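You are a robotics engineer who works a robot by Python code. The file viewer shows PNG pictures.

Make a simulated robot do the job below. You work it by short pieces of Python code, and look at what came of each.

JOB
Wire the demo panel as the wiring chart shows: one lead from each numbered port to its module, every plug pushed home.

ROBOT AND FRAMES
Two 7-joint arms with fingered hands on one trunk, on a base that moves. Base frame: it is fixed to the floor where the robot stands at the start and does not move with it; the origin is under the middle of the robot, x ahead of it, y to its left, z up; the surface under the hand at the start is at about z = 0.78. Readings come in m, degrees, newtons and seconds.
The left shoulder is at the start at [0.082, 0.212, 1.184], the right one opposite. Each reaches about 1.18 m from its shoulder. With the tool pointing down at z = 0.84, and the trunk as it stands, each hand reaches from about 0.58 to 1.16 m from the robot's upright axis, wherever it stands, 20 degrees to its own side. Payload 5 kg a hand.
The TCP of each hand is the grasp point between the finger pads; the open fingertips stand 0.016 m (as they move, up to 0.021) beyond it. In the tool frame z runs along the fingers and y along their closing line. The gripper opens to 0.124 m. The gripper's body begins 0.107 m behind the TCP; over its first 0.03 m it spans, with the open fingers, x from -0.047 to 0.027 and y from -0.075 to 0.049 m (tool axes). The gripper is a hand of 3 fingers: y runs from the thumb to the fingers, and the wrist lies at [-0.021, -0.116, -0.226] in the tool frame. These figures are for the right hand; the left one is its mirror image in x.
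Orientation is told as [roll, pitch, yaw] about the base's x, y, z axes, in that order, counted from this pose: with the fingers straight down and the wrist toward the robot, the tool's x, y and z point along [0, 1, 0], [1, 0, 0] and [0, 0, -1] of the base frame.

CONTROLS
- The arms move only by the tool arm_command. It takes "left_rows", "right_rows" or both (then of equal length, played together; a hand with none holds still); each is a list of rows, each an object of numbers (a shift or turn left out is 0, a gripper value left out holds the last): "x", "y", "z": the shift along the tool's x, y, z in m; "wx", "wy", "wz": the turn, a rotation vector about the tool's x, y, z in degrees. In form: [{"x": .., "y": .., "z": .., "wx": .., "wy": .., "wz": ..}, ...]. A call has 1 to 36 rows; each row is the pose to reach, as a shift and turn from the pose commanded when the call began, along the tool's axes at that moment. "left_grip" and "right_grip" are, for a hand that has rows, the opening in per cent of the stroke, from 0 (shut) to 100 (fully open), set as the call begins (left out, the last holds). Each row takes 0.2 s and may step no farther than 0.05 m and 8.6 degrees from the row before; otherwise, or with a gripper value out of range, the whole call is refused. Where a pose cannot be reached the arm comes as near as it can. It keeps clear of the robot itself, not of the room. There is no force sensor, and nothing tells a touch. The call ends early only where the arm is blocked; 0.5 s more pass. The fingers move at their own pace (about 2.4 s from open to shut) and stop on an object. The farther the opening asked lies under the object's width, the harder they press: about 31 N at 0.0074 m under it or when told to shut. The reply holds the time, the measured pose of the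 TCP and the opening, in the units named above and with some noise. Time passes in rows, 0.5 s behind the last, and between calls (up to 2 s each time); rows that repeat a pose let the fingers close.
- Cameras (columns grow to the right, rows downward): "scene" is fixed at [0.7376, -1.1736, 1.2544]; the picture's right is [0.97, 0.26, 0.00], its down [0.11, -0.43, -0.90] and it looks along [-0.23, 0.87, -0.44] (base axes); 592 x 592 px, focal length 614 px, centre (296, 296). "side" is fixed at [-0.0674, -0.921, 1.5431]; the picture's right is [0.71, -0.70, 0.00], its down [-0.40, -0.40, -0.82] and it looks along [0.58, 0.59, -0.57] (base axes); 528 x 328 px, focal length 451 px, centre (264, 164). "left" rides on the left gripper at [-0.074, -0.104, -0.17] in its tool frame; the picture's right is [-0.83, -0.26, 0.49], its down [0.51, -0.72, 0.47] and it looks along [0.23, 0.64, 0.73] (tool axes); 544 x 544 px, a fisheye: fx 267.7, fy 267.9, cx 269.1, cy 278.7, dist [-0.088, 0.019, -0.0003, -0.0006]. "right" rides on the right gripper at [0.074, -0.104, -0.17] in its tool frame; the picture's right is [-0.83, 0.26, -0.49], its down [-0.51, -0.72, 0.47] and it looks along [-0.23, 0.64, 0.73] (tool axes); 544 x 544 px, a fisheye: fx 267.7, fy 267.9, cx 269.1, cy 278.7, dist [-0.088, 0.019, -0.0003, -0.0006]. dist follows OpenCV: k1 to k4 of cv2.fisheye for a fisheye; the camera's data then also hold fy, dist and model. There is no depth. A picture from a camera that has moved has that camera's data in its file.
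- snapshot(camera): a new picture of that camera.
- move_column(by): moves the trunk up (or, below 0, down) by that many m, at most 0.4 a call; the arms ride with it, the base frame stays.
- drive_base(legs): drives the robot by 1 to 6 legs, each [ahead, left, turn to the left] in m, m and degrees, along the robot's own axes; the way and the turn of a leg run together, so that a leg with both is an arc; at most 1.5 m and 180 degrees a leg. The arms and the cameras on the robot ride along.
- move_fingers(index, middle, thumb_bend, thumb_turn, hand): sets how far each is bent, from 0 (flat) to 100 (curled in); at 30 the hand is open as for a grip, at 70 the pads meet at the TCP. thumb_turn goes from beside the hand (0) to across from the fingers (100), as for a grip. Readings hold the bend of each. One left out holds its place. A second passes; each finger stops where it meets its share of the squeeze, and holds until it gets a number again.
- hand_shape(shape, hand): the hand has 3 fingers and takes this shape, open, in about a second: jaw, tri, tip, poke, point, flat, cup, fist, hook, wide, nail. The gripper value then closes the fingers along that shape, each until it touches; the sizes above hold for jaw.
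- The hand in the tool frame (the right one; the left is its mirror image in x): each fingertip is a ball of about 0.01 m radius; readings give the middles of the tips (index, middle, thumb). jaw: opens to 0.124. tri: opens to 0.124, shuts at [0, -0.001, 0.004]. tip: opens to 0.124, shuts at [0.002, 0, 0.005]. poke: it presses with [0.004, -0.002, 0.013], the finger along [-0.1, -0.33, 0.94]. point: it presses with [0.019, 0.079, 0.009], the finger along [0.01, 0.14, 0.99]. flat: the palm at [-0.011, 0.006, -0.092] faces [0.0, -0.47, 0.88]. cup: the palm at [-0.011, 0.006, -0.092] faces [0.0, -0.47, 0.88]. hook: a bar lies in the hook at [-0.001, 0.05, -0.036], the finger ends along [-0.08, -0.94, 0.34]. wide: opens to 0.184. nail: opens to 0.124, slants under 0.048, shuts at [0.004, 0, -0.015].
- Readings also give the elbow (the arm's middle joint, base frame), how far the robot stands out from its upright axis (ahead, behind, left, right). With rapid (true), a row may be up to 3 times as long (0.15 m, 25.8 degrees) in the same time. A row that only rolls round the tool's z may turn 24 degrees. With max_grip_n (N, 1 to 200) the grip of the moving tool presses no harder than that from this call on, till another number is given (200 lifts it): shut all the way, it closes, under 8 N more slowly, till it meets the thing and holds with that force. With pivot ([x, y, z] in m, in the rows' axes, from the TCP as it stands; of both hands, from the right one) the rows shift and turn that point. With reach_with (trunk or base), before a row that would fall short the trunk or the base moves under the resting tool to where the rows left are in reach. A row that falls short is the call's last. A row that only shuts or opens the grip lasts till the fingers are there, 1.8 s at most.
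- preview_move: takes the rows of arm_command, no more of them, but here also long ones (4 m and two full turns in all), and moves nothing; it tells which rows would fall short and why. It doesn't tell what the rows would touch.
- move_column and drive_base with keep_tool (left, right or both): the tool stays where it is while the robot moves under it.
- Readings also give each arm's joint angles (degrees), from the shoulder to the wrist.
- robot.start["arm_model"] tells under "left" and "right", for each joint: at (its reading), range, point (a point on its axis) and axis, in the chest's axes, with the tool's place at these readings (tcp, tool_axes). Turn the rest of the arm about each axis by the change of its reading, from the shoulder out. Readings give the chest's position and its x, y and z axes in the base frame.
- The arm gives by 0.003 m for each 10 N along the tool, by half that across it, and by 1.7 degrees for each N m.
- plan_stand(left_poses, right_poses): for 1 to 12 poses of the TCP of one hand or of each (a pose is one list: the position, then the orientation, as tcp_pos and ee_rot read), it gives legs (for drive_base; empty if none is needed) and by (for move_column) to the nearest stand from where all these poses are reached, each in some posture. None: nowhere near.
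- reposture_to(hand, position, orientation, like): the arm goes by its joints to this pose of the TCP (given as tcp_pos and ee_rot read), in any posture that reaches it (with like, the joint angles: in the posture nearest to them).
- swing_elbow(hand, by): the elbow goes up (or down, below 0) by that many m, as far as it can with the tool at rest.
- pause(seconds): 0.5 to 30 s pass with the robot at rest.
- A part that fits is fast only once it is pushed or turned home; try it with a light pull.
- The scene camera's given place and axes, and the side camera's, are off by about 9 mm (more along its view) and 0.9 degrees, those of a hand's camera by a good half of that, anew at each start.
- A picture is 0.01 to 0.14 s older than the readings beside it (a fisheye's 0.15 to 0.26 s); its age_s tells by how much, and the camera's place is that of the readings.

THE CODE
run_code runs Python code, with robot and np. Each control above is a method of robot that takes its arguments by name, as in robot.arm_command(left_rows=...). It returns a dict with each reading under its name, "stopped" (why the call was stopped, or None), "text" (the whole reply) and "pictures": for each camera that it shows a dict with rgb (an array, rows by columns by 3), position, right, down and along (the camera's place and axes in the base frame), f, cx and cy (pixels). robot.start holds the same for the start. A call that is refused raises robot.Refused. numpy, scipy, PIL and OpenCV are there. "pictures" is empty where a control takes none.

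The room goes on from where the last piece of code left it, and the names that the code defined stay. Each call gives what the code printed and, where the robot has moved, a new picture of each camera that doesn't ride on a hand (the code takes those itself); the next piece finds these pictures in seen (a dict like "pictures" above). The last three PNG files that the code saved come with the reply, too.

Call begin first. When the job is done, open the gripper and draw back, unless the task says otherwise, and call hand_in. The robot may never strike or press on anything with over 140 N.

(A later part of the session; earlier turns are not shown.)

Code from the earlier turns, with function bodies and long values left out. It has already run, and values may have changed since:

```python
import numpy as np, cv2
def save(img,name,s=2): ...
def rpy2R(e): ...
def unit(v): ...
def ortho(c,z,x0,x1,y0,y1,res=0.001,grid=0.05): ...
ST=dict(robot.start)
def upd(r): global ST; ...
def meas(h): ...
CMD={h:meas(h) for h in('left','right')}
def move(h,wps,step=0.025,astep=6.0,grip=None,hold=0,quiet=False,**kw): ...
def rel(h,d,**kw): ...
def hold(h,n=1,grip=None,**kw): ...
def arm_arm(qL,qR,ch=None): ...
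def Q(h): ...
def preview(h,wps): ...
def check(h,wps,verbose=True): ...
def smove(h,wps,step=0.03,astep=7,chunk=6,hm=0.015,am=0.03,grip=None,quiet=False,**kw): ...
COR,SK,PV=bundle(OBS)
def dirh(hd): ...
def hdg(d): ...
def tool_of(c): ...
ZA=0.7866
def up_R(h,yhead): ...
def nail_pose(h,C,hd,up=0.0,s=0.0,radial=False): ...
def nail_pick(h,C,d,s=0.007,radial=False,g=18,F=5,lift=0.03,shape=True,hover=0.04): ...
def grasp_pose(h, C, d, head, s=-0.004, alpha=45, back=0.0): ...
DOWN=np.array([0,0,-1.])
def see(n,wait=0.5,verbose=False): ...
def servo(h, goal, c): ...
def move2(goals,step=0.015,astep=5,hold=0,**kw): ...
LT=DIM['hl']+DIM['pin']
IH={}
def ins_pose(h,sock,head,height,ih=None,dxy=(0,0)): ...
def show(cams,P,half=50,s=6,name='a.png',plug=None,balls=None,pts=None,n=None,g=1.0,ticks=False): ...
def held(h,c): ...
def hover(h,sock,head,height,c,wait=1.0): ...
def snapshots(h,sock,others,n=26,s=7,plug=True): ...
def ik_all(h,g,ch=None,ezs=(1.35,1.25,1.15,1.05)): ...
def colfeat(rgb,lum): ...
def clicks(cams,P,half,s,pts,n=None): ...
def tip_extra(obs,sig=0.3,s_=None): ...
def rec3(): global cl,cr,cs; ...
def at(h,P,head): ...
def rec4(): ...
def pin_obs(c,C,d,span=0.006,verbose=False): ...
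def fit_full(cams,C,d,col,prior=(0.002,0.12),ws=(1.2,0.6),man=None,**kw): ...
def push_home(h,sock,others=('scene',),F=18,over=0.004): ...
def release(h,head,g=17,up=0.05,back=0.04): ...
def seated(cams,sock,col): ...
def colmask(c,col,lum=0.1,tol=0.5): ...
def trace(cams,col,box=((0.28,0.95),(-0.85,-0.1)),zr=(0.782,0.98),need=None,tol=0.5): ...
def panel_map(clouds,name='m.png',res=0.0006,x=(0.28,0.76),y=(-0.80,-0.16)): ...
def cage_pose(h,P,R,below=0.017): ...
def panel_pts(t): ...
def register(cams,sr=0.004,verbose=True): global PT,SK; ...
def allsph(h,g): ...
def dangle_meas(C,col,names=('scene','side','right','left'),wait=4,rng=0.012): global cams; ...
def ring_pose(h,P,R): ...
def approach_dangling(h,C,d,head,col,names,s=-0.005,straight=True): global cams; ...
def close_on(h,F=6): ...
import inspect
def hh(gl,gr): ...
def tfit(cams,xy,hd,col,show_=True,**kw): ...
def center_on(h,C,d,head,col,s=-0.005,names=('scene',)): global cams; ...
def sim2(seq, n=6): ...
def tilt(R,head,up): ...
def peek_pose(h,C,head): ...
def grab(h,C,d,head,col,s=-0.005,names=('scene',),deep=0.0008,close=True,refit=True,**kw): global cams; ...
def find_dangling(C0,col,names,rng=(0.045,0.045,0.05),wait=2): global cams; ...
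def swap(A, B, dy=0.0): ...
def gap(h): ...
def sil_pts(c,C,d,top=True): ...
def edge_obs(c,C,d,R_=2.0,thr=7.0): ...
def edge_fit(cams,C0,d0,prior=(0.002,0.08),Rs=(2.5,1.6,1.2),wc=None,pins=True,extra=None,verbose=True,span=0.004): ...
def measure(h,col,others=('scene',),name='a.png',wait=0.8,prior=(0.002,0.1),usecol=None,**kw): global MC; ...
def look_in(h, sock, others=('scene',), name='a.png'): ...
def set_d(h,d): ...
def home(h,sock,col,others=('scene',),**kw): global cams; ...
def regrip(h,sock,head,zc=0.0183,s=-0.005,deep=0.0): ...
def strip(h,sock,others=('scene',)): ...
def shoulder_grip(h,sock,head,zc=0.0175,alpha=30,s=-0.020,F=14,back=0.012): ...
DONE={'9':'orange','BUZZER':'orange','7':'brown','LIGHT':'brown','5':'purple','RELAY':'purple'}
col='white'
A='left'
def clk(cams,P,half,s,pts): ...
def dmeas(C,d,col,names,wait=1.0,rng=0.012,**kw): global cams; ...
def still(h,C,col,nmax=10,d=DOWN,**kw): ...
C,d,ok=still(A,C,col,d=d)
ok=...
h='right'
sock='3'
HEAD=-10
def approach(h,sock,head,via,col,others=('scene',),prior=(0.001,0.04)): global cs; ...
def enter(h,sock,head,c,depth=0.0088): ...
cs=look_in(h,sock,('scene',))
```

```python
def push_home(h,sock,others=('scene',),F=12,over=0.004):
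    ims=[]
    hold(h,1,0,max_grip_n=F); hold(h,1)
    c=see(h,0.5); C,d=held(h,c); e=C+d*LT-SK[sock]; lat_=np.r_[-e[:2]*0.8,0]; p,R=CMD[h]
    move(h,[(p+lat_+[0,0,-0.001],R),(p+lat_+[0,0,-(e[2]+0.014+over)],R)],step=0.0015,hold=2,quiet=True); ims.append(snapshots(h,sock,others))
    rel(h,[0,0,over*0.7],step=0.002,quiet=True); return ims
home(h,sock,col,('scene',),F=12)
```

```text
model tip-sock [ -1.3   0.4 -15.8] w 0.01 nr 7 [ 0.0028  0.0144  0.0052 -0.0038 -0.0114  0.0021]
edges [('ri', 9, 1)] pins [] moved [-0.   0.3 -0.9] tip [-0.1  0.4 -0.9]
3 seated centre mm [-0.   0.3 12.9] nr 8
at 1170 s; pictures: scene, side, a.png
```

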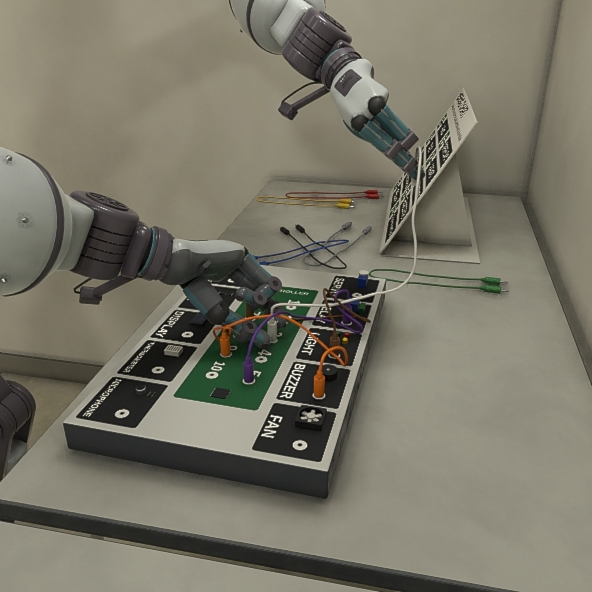

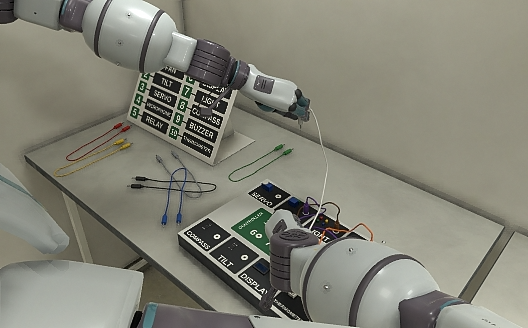

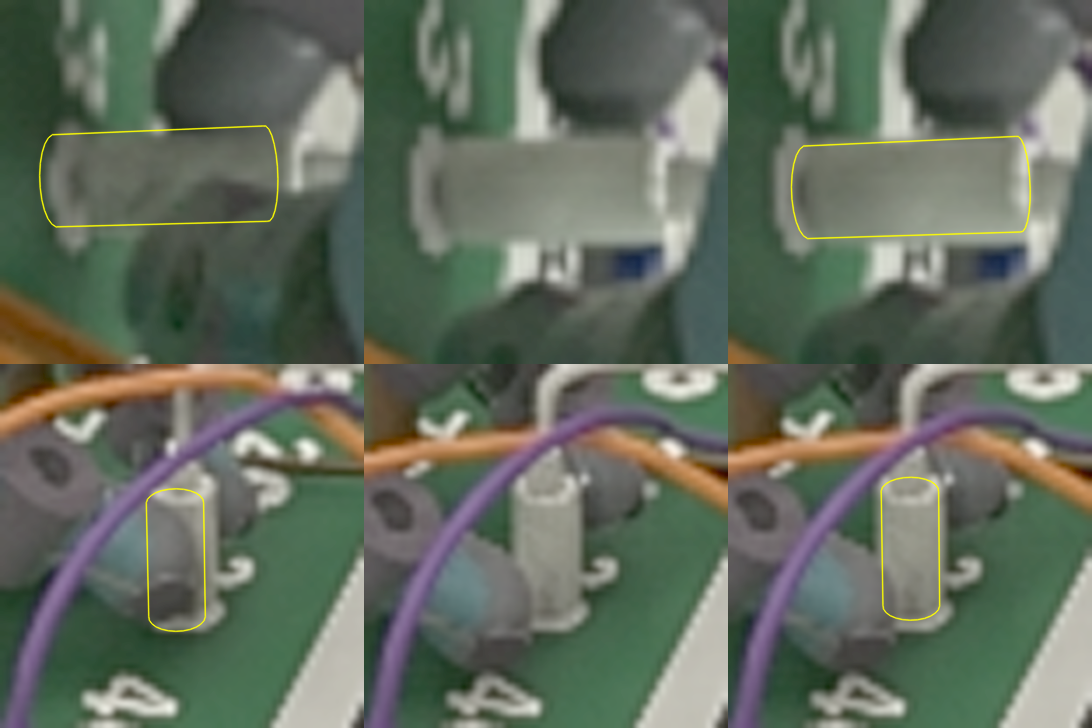

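```python
def press(h,sock,head,others=('scene',),zc=0.0145,dz=0.0075,alpha=45,back=0):
    i0=strip(h,sock,others)
    if not shoulder_grip(h,sock,head,zc=zc,alpha=alpha,back=back): return False
    i1=strip(h,sock,others)
    rel(h,[0,0,-dz],step=0.0015,hold=1,quiet=True); i2=strip(h,sock,others)
    rel(h,[0,0,dz*0.75],step=0.003,quiet=True); hold(h,1,15,max_grip_n=6); i3=strip(h,sock,others)
    save(np.hstack([i0,i1,i2,i3]),'a.png',1.4); return True
press(h,sock,HEAD)
```

```text
model tip [ -0.1  -0.3 -15.8] cmd-meas z -0.1 [ 0.0024  0.02    0.0046 -0.0001 -0.0212  0.0028]
err [ 0.9  3.7 18. ] 8
err [-0.5 -0.   0.3] 9
tip 0.0062 [70.0, 100.0, 68.0, 100.0] [[0.0029, 0.0101, 0.0046], [-0.0127, -0.0022, -0.0703], [0.0001, -0.0114, 0.0024]]
model tip [ -0.3   0.1 -11.9] cmd-meas z -0.0 [ 0.0029  0.0101  0.0046  0.0001 -0.0114  0.0024]
model tip [ -0.9   1.  -15.3] cmd-meas z -4.1 [ 0.0038  0.0095  0.0055 -0.0007 -0.012   0.003 ]
model tip [ -0.6  -0.4 -13.9] cmd-meas z 0.1 [ 0.0017  0.0188  0.0043  0.0001 -0.0198  0.0035]
at 1183 s; pictures: scene, side, a.png
```

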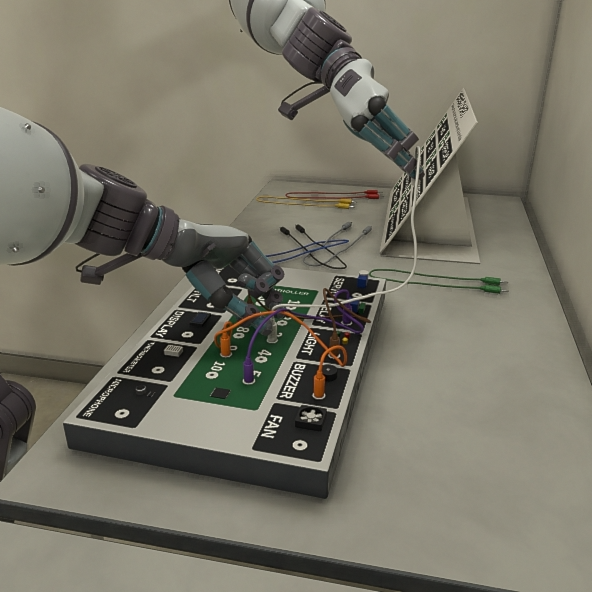

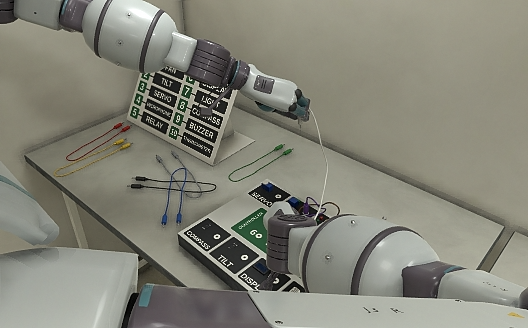

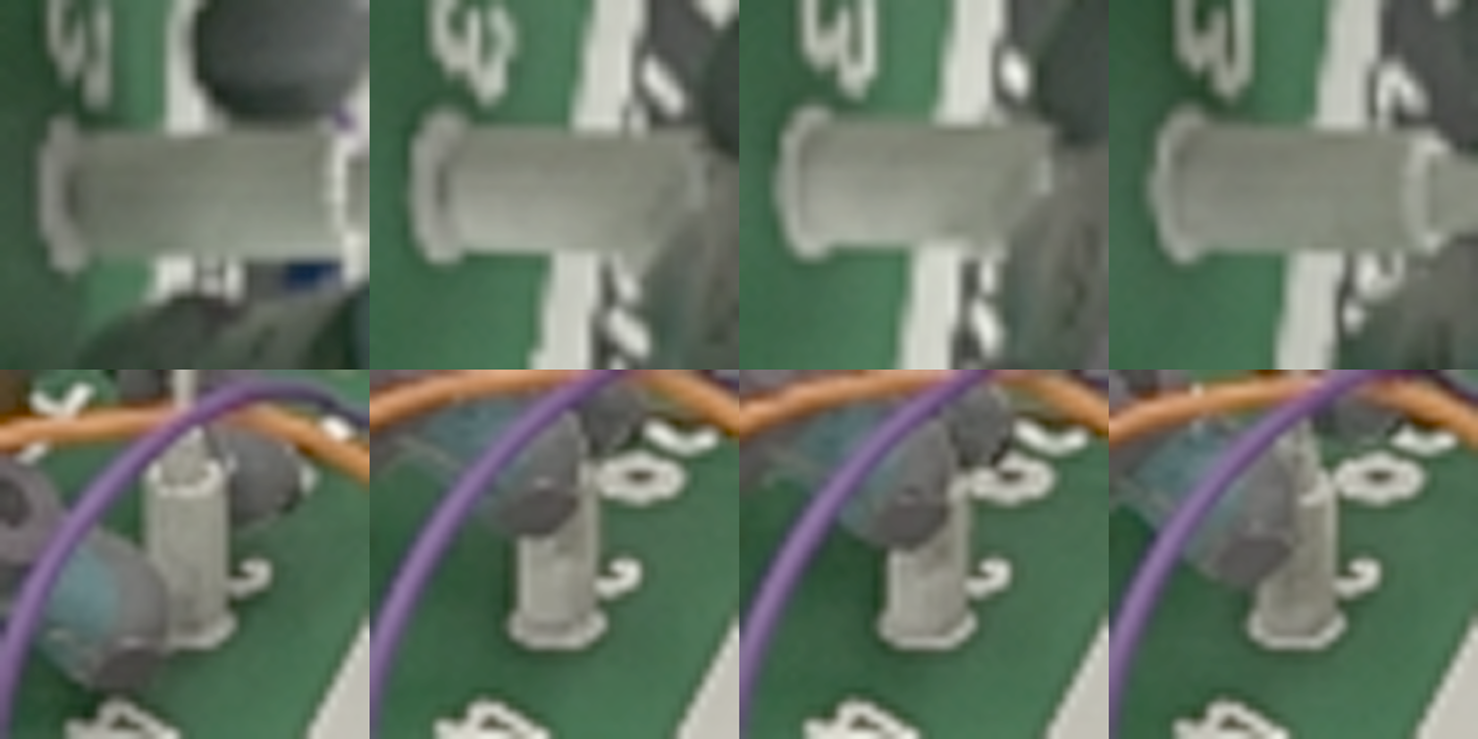

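```python
DONE['3']='white'; PRESSED={'5','3'}
release(h,HEAD,g=15,up=0.04,back=0.04)
c1=see('scene',0.5); c2=see(h,0)
rel(h,[-0.01,0,0.05],step=0.012,quiet=True)
c3=see('scene',0.5); c4=see(h,0)
show([c1,c2,c3,c4],SK[sock]+[-0.02,-0.01,0.05],70,4,'c.png',n=4,g=0.8)
measure('left',col,('scene','right'))
```

```text
edges [('le', 10, 4), ('sc', 8, 2), ('ri', 0, 0)] pins [('le', np.float64(-0.0)), ('le', np.float64(-0.0)), ('le', np.float64(0.0)), ('sc', np.float64(-0.0)), ('sc', np.float64(0.0)), ('sc', np.float64(-0.0))] moved [-1.3  0.2 -0. ] tip [-0.8 -0.4  0. ]
IH (array([-0.0055, -0.0017,  0.0073]), array([-0.6799, -0.1936,  0.7073])) tip change mm [-0.6  0.2 -0.6] nr [2, None, 10] d [ 0.024 -0.024 -0.999] gap 0.0268
at 1188 s; pictures: scene, side, a.png
```

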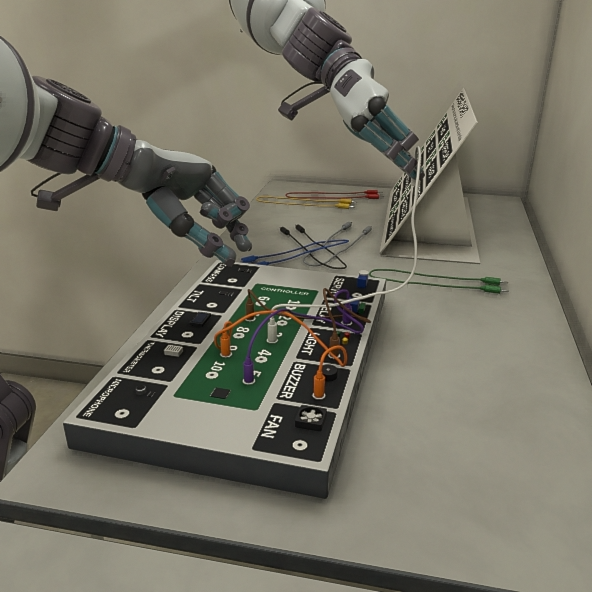

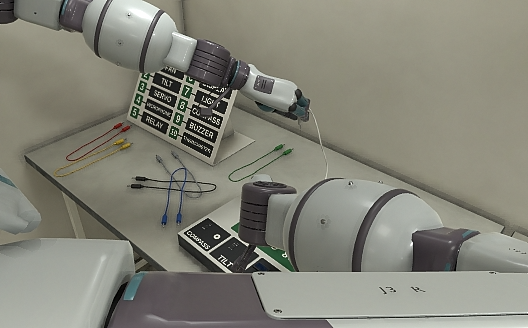

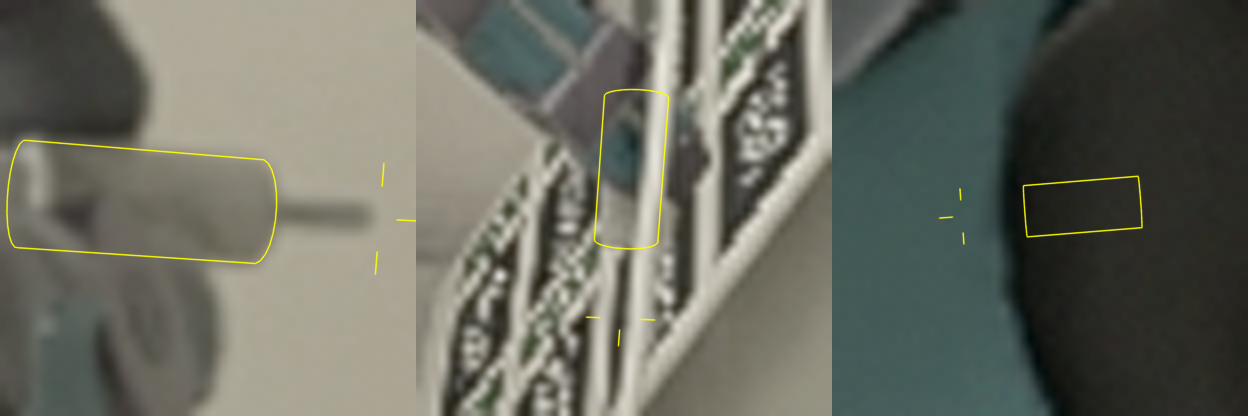

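```python
print(smove('right',[grasp_pose('right',[0.52,-0.62,1.04],DOWN,-10)],quiet=True))
h='left'; sock='SERVO'; HEAD=25
print(smove(h,[at(h,[0.70,-0.30,0.90],HEAD),at(h,[0.66,-0.29,0.875],HEAD),at(h,[0.60,-0.315,0.875],HEAD)],step=0.012,hm=0.008))
measure(h,col,('scene','side','right'))
```

```text
True
left p [ 0.6015 -0.3147  0.9115] rpy [44.2, -11.3, -63.2] w 0.0071 q [85.2, 52.6, -93.8, 108.9, 2.6, -34.2, 29.8] elb [0.1686, 0.1021, 1.1946]
   arm (0.163, 'panel') hand (0.075, 'panel') aa 0.189
True
edges [('le', 9, 4), ('sc', 7, 4), ('si', 11, 5), ('ri', 10, 4)] pins [('le', np.float64(0.0)), ('le', np.float64(0.0)), ('le', np.float64(0.0)), ('sc', np.float64(0.1)), ('sc', np.float64(0.1)), ('sc', np.float64(0.1)), ('si', np.float64(-0.6)), ('si', np.float64(-0.7)), ('si', np.float64(-0.7))] moved [ 1.6  0.1 -0.6] tip [ 3.7 -0.4 -0.5]
IH (array([-0.0049, -0.0012,  0.0088]), array([-0.6405, -0.1423,  0.7546])) tip change mm [1.6 1.8 2.8] nr [6, None, None, 10] d [ 0.084 -0.02  -0.996] gap 0.0271
at 1196 s; pictures: scene, side, a.png
```

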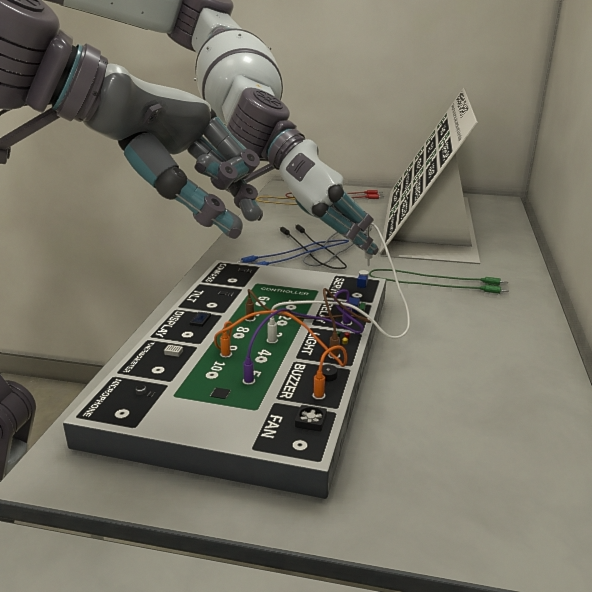

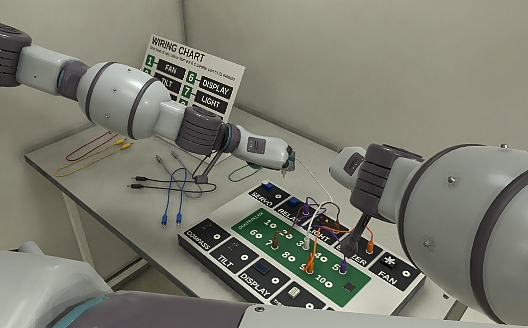

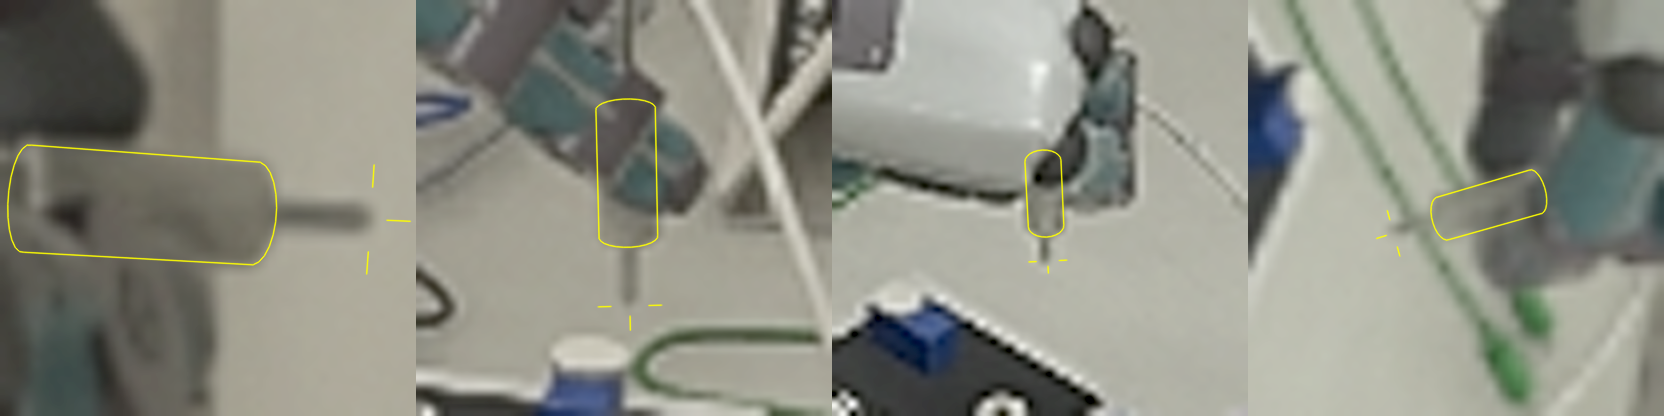

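```python
set_d(h,[-0.668,-0.145,0.73])
print(approach(h,sock,HEAD,[[0.592,-0.318,0.855]],col,('scene','side'),prior=(0.0007,0.02)))
```

```text
edges [('le', 11, 4), ('sc', 6, 4), ('si', 10, 5)] pins [('le', np.float64(-0.0)), ('le', np.float64(-0.0)), ('le', np.float64(0.0)), ('sc', np.float64(0.0)), ('sc', np.float64(0.0)), ('sc', np.float64(0.1)), ('si', np.float64(-0.5)), ('si', np.float64(0.1)), ('si', np.float64(-0.1))] moved [-0.3 -0.9 -0.4] tip [ 0.  -0.8 -0.4]
IH (array([-0.0051, -0.0005,  0.0094]), array([-0.6579, -0.1413,  0.7397])) tip change mm [-0.6  0.7  0.2] nr [5, None, None] d [ 0.015  0.002 -1.   ] gap 0.0274
tip-sock [ 0.7 -0.4  6.6] d [ 0.004  0.001 -1.   ] w 0.0071 nr 5
tip-sock [0.  0.3 1.9] d [-0.004 -0.001 -1.   ] w 0.0066 nr 5
model tip-sock [0.  0.3 1.9] nr 5 gap 0.027
True
at 1202 s; pictures: scene, side, b.png, a.png
```

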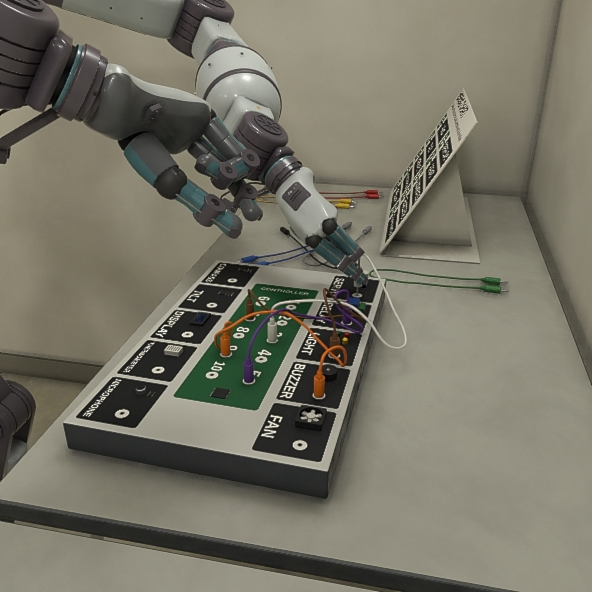

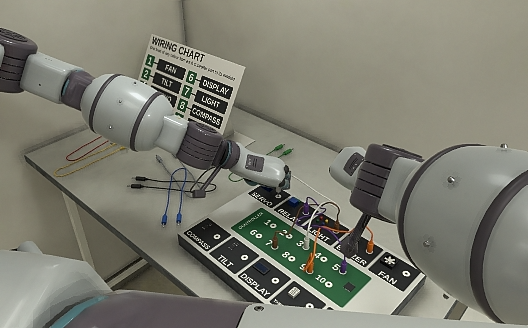

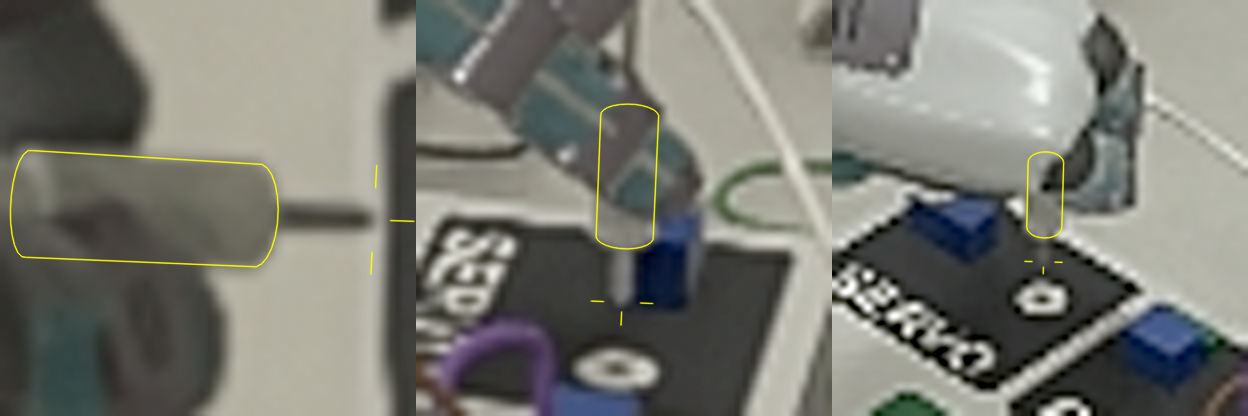

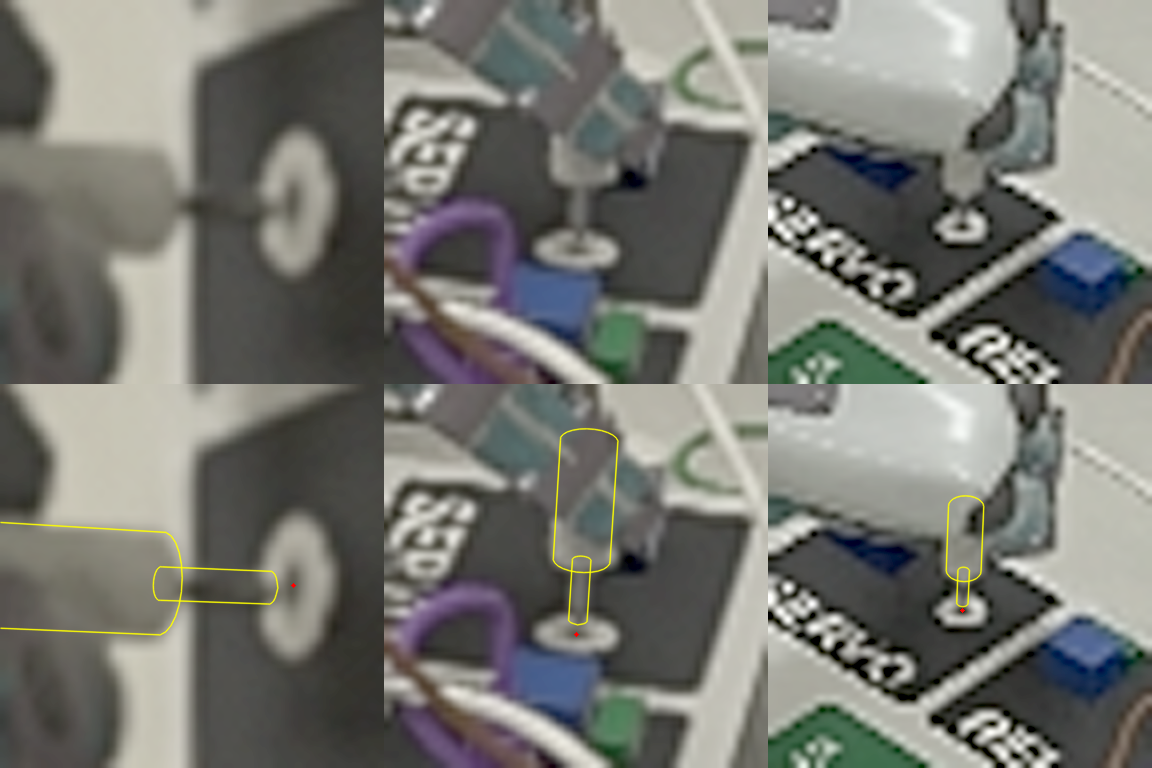

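```python
def finish(h,sock,head,others=('scene',),g=15,side=True,alpha=45,back=0,name='a.png'):
    ims=[]
    if side:
        hold(h,1,0,max_grip_n=12); hold(h,1)
        c=see(h,0.5); C,d=held(h,c); e=C+d*LT-SK[sock]; lat_=np.r_[-e[:2]*0.8,0]; p,R=CMD[h]
        move(h,[(p+lat_+[0,0,-0.001],R),(p+lat_+[0,0,-(e[2]+0.016)],R)],step=0.0015,hold=1,quiet=True)
        rel(h,[0,0,0.002],step=0.002,quiet=True)
    hold(h,1,g,max_grip_n=6); ims.append(strip(h,sock,others))
    C=SK[sock]+[0,0,0.0148]; G=grasp_pose(h,C,DOWN,head,s=-0.020,alpha=alpha)
    if back and not smove(h,[(G[0]-dirh(head)*back+[0,0,0.003],G[1])],step=0.006,astep=4,hm=0.003,quiet=True): return False
    for k in range(3):
        c=see(h,0.5); er=G[0]-tool_of(c)[0]
        if np.linalg.norm(er)<0.001 or k==2: break
        move(h,[servo(h,G,c)],step=0.004,hold=1,quiet=True)
    print('shoulder err',(er*1000).round(1),c.get('nr')); p,R=tool_of(c); IH[h]=(R.T@(C-p),R.T@DOWN)
    hold(h,1,7,max_grip_n=5); hold(h,1,0,max_grip_n=5); hold(h,1); hold(h,1,0,max_grip_n=14); hold(h,1); print('gap',round(gap(h),4)); ims.append(strip(h,sock,others))
    tot=0
    for dz in (0.006,0.0025,0.0025,0.002):
        rel(h,[0,0,-dz],step=0.0015,hold=1,quiet=True); tot+=dz; lag=meas(h)[0][2]-CMD[h][0][2]; print('  pushed',round(tot*1000,1),'lag',round(lag*1000,1))
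        if lag>0.0042: break
    ims.append(strip(h,sock,others))
    rel(h,[0,0,lag+0.001],step=0.003,quiet=True); hold(h,1,g,max_grip_n=6); ims.append(strip(h,sock,others))
    save(np.hstack(ims),name,1.4); PRESSED.add(sock); return True
enter(h,sock,HEAD,cs[0]); cs=look_in(h,sock,('scene','side'))
```

```text
model tip-sock [-0.4 -0.  -8.5] nr 4 gap 0.0281
at 1204 s; pictures: scene, side, a.png
```

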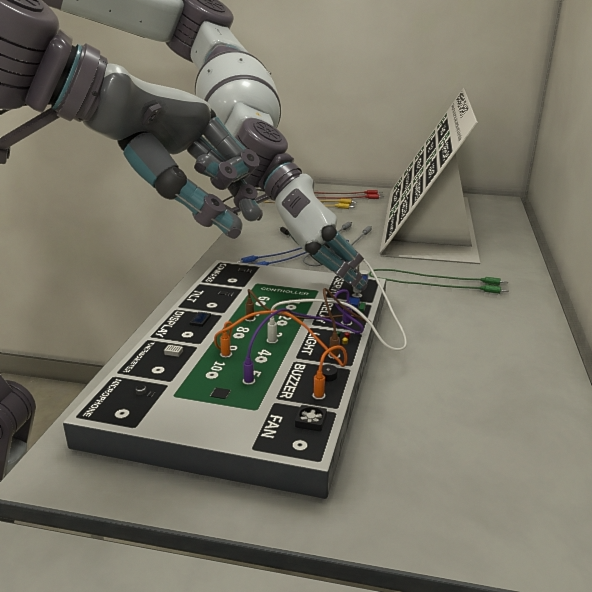

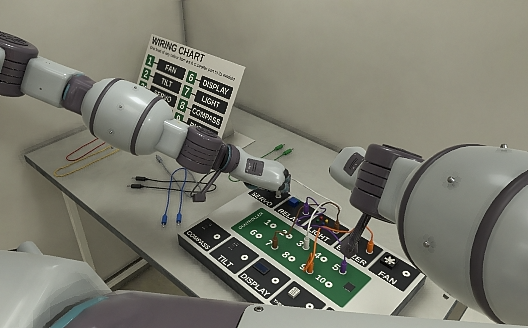

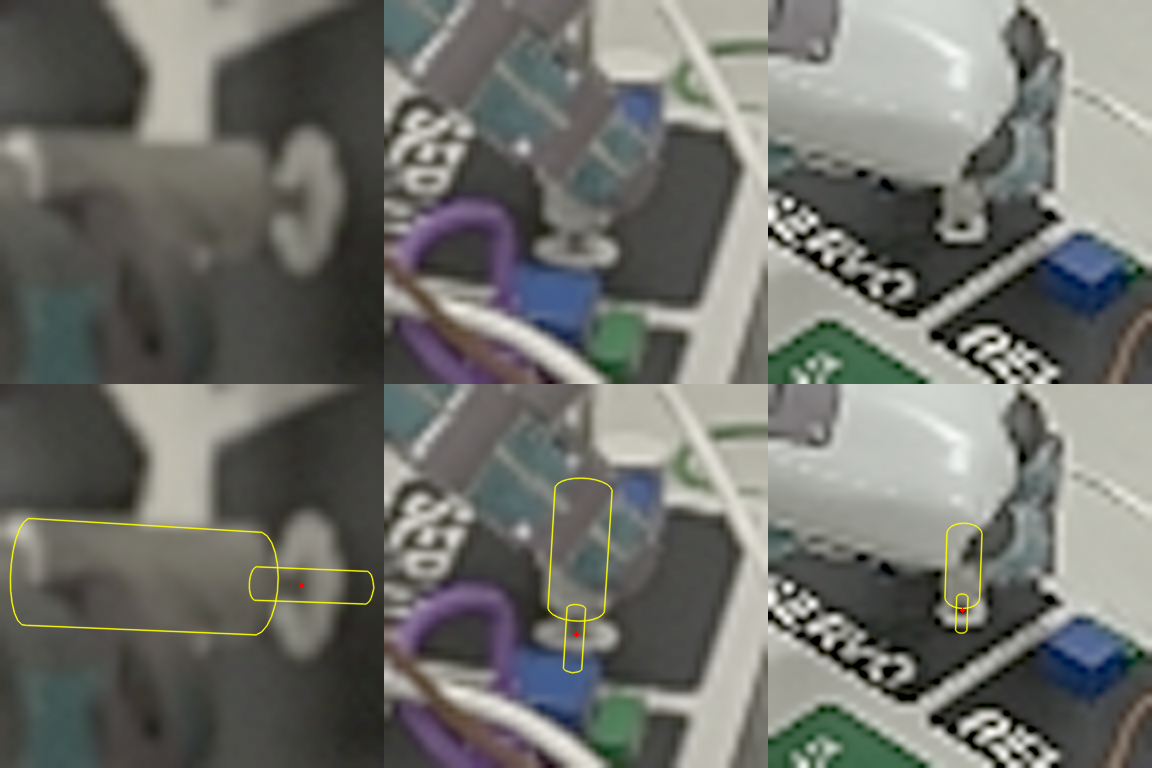

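```python
print(finish(h,sock,HEAD))
```

```text
model tip [ -0.1  -0.1 -13.9] cmd-meas z -1.8 [-0.0014  0.019   0.0045  0.0003 -0.0198  0.0024]
shoulder err [-0.2  0.3  0.1] 4
gap 0.0234
model tip [ -0.5  -0.5 -10.7] cmd-meas z -2.7 [-0.0033  0.0099  0.0047 -0.0002 -0.0135  0.0038]
  pushed 6.0 lag 4.5
model tip [ -0.1  -0.9 -14.8] cmd-meas z -4.6 [-0.0035  0.0102  0.005   0.0011 -0.0135  0.003 ]
model tip [ -0.1  -0.3 -12.5] cmd-meas z -1.5 [-0.0017  0.0182  0.0053  0.     -0.0199  0.0039]
True
at 1220 s; pictures: scene, side, a.png
```

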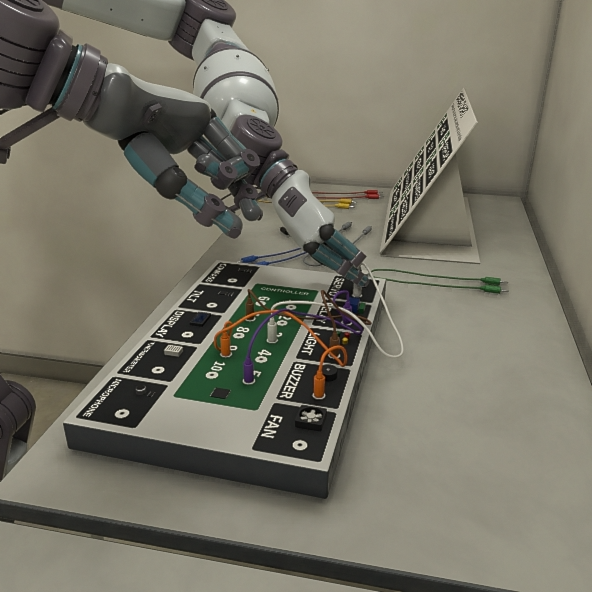

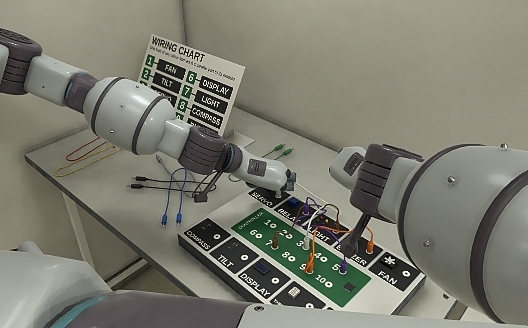

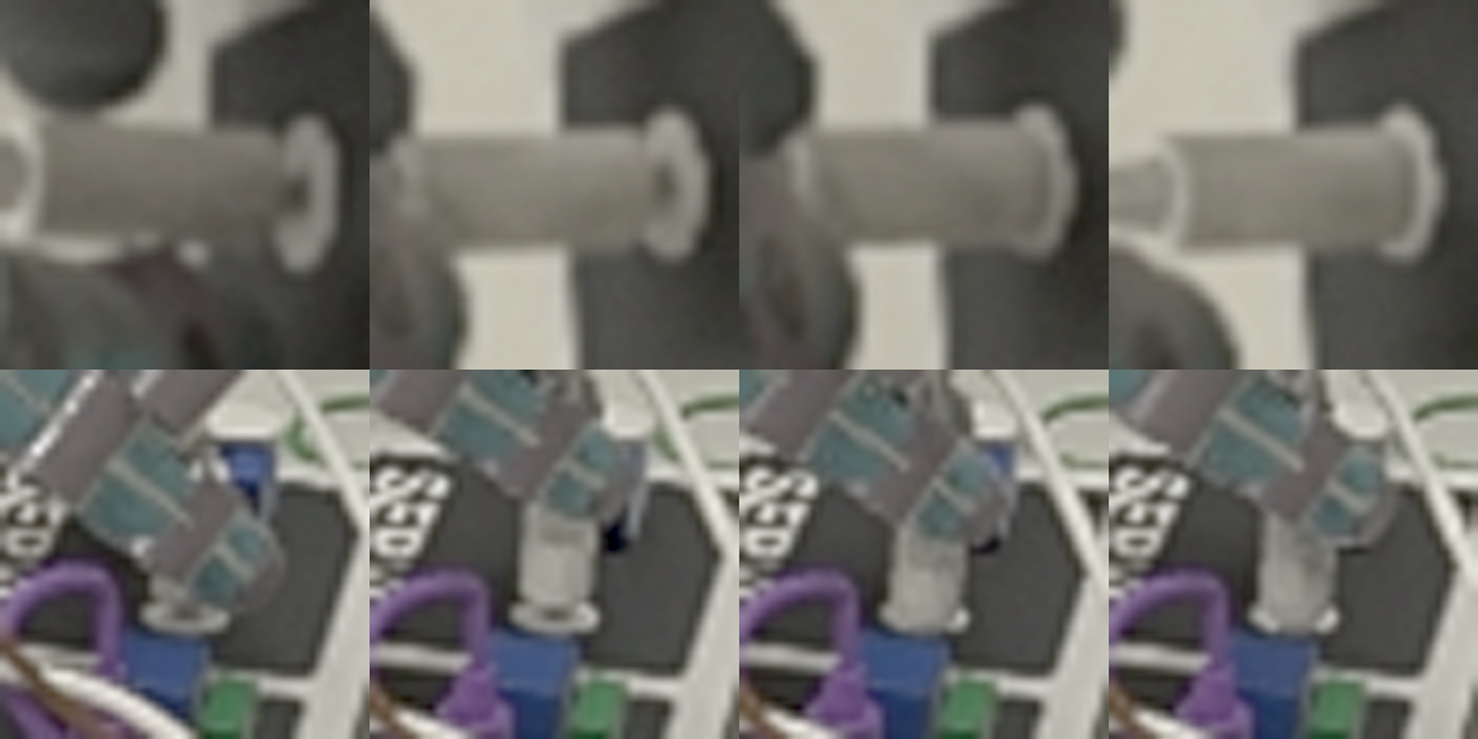

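```python
DONE['SERVO']='white'
src=inspect.getsource(finish).replace("    hold(h,1,7,max_grip_n=5);","    lag0=np.mean([(hold(h,1),meas(h)[0][2]-CMD[h][0][2])[1] for _ in range(1)])\n    hold(h,1,7,max_grip_n=5);").replace("lag=meas(h)[0][2]-CMD[h][0][2];","lag=meas(h)[0][2]-CMD[h][0][2]-lag0;").replace("lag>0.0042","lag>0.0036"); exec(src); FIN_SRC=src
release(h,HEAD,g=15,up=0.04,back=0.04); rel(h,[0,0.01,0.06],step=0.015,quiet=True)
print(smove(h,[(np.array([0.66,-0.25,1.06]),rpy2R([20,0,-25]))],quiet=True))
upd(robot.hand_shape(shape='poke',hand=h))
print(smove(h,[(np.array([0.78,-0.14,0.93]),rpy2R([0,5,25]))]))
cams=[see('left',0.8),see('scene',0)]; print(cams[0].get('nr'))
save(np.hstack([ortho(c,0.7866,0.55,0.90,-0.30,0.02,0.0005) for c in cams[:2]]),'b.png',1)
for P,hd in (((0.78,-0.23),-40),((0.78,-0.23),-70),((0.81,-0.2),-10)):
    g=nail_pose('right',np.r_[P,ZA],hd); print(P,hd,[(e,q.round(0)) for e,q in ik_all('right',g)][:2])
```

```text
True
left p [ 0.778  -0.1389  0.9319] rpy [-0.2, 5.0, 25.0] w 0.0001 q [94.6, 36.0, -84.5, 60.8, 54.7, -63.1, 58.3] elb [0.2723, -0.0059, 1.2304]
   arm (0.119, 'chart') hand (0.064, 'chart') aa 0.348
True
None
(0.78, -0.23) -40 []
(0.78, -0.23) -70 []
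(0.81, -0.2) -10 []
at 1231 s; pictures: scene, side, b.png
```

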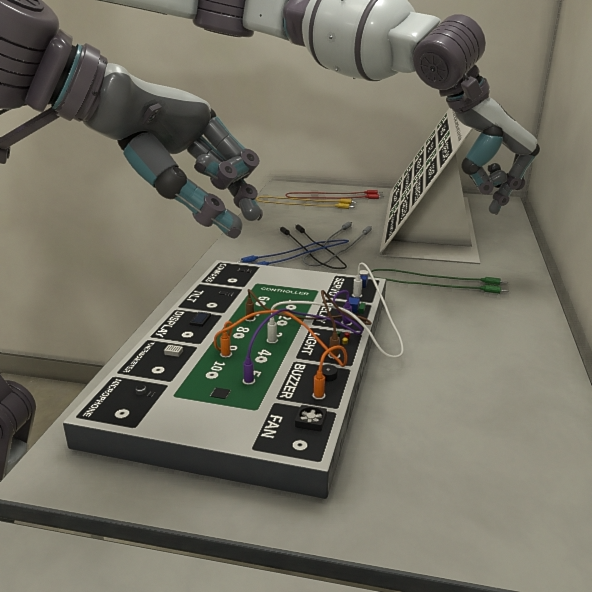

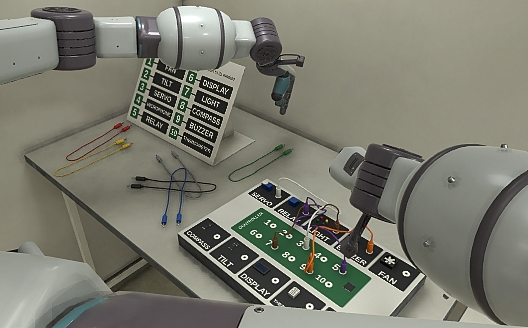

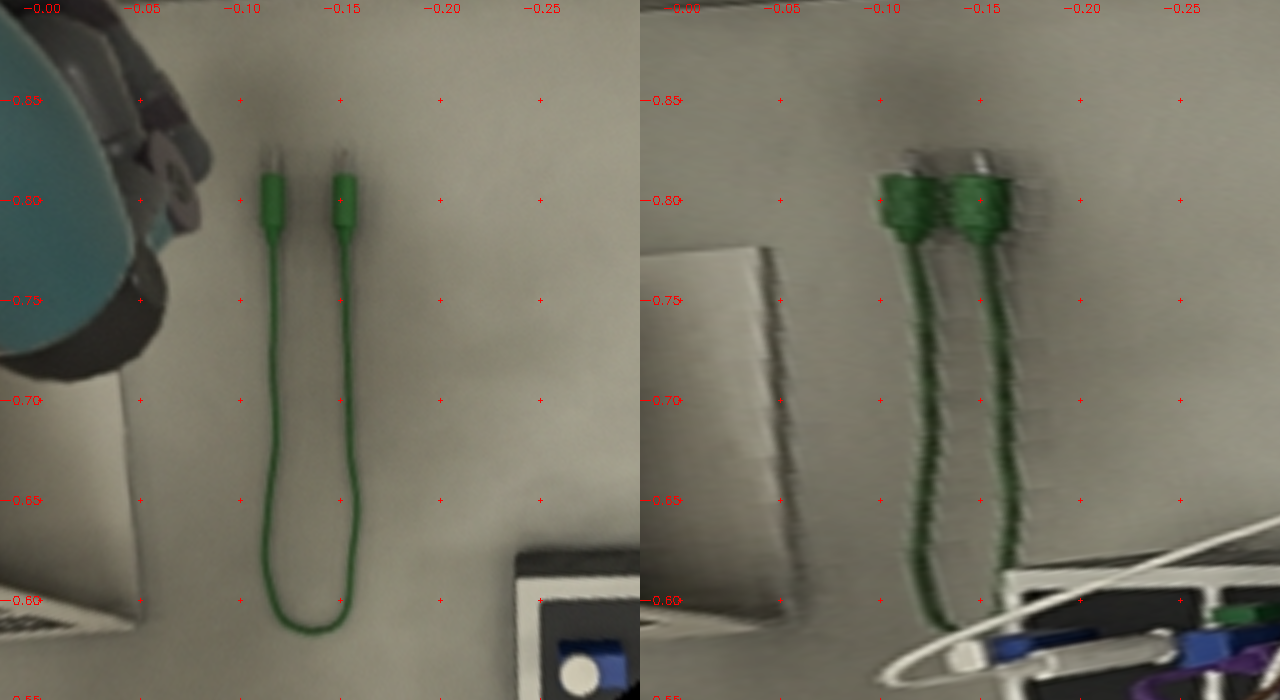

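```python
col='green'
for P,hd in (((0.815,-0.21),30),((0.815,-0.21),45),((0.815,-0.21),60),((0.80,-0.24),15)):
    g=nail_pose('left',np.r_[P,ZA],hd); o=check('left',[(g[0]+[0,0,0.05],g[1]),g],False); print(P,hd,o,preview('left',[(g[0]+[0,0,0.05],g[1]),g])[0])
C1,d1=tfit(cams[:1],(0.80,-0.152),0,col,False); C2,d2=tfit(cams[:1],(0.80,-0.116),0,col,False)
off=meas(h)[0]-tool_of(cams[0])[0]; print(off*1000)
def pushpath(h,pts,R,finger=0,z=0.7925,hover=0.04,step=0.005,back=0.004):
    t=np.array(ST[h+'_fingertips'][finger]); L=[np.r_[P[:2],z]-R@t for P in pts]; Z=np.array([0,0,1.]); u=unit(L[-1]-L[-2])
    if not smove(h,[(L[0]+Z*hover,R)],hm=0.0,quiet=True): return False
    o=check(h,[(p,R) for p in L],False)
    if o['arm'][0]<0.03 or not preview(h,[(p,R) for p in L])[0]: print('REFUSE',o); return False
    return move(h,[(L[0]+Z*0.012,R)],step=0.012,quiet=True) and move(h,[(p,R) for p in L]+[(L[-1]-u*back,R),(L[-1]-u*back+Z*0.012,R)],step=step,quiet=True) and move(h,[(L[-1]-u*back+Z*hover,R)],step=0.015,quiet=True)
ym=(C1[1]+C2[1])/2+off[1]; x0=C1[0]+off[0]
print(pushpath(h,[[x0-0.022,ym],[x0-0.007,ym],[x0-0.006,ym-0.025],[x0-0.001,ym-0.05],[x0+0.009,ym-0.07]],up_R(h,10)))
rel(h,[-0.03,0.0,0.06],quiet=True)
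cams=[see('left',0.8),see('scene',0)]; print(cams[0].get('nr'))
save(np.hstack([ortho(c,0.7866,0.55,0.90,-0.30,0.02,0.0005) for c in cams[:2]]),'b.png',1)
```

```text
(0.815, -0.21) 30 {'hand': (0.013, 'table'), 'arm': (0.02, 'chart'), 'aa': 0.339, 'ok': False, 'q': array([ 83.,  20., -69.,  25., 106., -54., -68.])} False
(0.815, -0.21) 45 {'hand': (0.013, 'table'), 'arm': (0.032, 'chart'), 'aa': 0.317, 'ok': False, 'q': array([ 86.,  12., -69.,   7., 107., -49., -64.])} False
(0.815, -0.21) 60 {'hand': (0.013, 'table'), 'arm': (0.052, 'chart'), 'aa': 0.332, 'ok': True, 'q': array([ 84.,  18., -72.,  22.,  92., -39., -33.])} True
(0.8, -0.24) 15 {'hand': (0.013, 'table'), 'arm': (0.032, 'chart'), 'aa': 0.303, 'ok': False, 'q': array([ 87.,  10., -68.,   5., 110., -66., -91.])} False
green C [ 0.7986 -0.1522  0.7866] hd -0.6
green C [ 0.7985 -0.1162  0.7866] hd -0.4
[0.1922 0.7272 0.3435]
True
None
at 1242 s; pictures: scene, side, b.png
```

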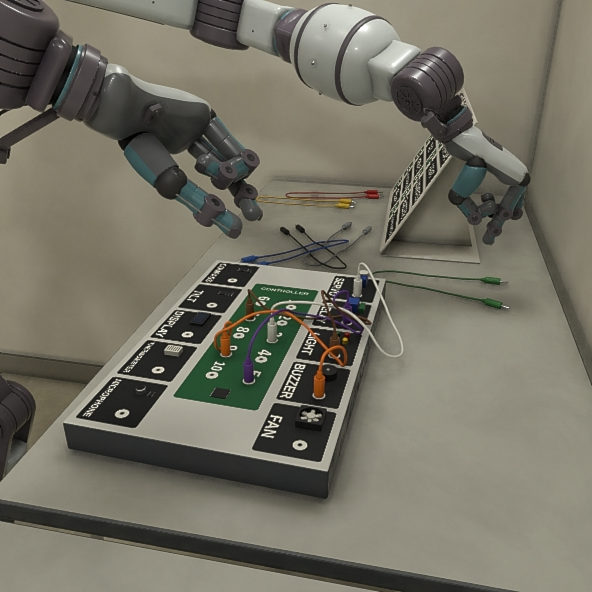

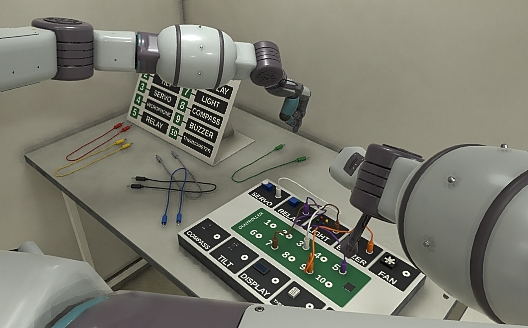

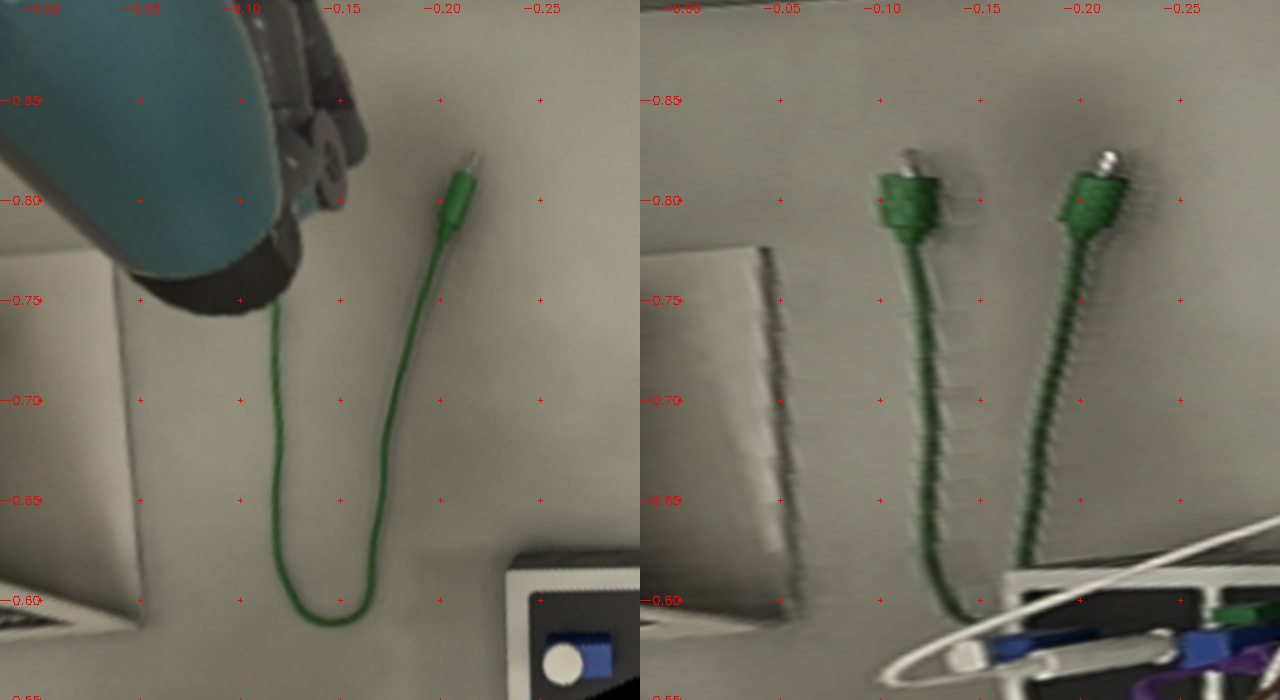

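```python
A='left'; B='right'
C,d=tfit(cams[:1],(0.802,-0.209),-20,col,False)
upd(robot.hand_shape(shape='nail',hand=A)); hold(A,1,18,max_grip_n=5)
g=nail_pose(A,C,hdg(d),0.06,0.003,True)
print(smove(A,[(g[0]-d*0.02,g[1])],hm=0.0))
cams=[see(A,0.8),see('scene',0)]; print(cams[0].get('nr'))
C,d=tfit(cams[:1],C,hdg(d),col)
off=meas(A)[0]-tool_of(cams[0])[0]; print(off*1000)
print(nail_pick(A,C+off*[1,1,0],d,s=0.002,radial=True))
cams=[see(A,0.5),see('scene',0)]
show(cams,C+[0,0,0.03],60,4,'b.png',g=0.8)
```

```text
green C [ 0.7992 -0.2082  0.7866] hd -21.6
left p [ 0.7807 -0.1985  0.8345] rpy [-0.1, 0.0, 73.2] w 0.0233 q [88.8, 15.2, -82.7, 37.7, 39.7, -82.9, 103.1] elb [0.319, -0.1683, 1.1708]
   arm (0.147, 'wall') hand (0.073, 'table') aa 0.236
True
None
green C [ 0.7988 -0.2101  0.7866] hd -22.0
[0.3267 0.9065 0.5808]
left p [ 0.8003 -0.2078  0.8143] rpy [-0.1, 0.0, 73.1] w 0.0233 q [88.8, 5.9, -82.1, 19.4, 39.6, -75.3, 97.6] elb [0.3299, -0.2426, 1.1705]
   arm (0.129, 'wall') hand (0.053, 'table') aa 0.203
!! stopped: None err 0.0144 0.1
time_s: 1253.6
left_tcp_pos: [0.796, -0.2073, 0.7879]
left_ee_rot: [-0.1, 0.0, 73.1]
left_width: 0.0233
left_shape: nail
left_bend: [72.0, 93.0, 50.0, 100.0]
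left_fingertips: [[-0.0047, 0.0209, -0.0136], [0.0118, -0.0044, -0.0564], [-0.0035, -0.0216, -0.0178]]
left_joint angles: [88.0, 1.5, -82.5, 10.0, 40.3, -70.4, 95.5]
left_elbow: [0.3227, -0.2835, 1.1598]
left hand out of reach, approached as far as the arm can: row 3 (row 3: the arm is stretched; short by 0.004 m and 0.0 degrees)
right_tcp_pos: [0.5169, -0.6202, 1.0479]
right_ee_rot: [-44.7, -5.6, 78.2]
right_width: 0.018
right_shape: tip
left p [ 0.796  -0.2073  0.7879] rpy [-0.1, 0.0, 73.1] w 0.0233 q [88.0, 1.5, -82.5, 10.0, 40.3, -70.4, 95.5] elb [0.3227, -0.2835, 1.1598]
tips z [0.8015 0.8057] mid-C [-1.2168  1.1563 17.0071]
TOO HIGH
False
at 1254 s; pictures: scene, side, a.png, b.png
```

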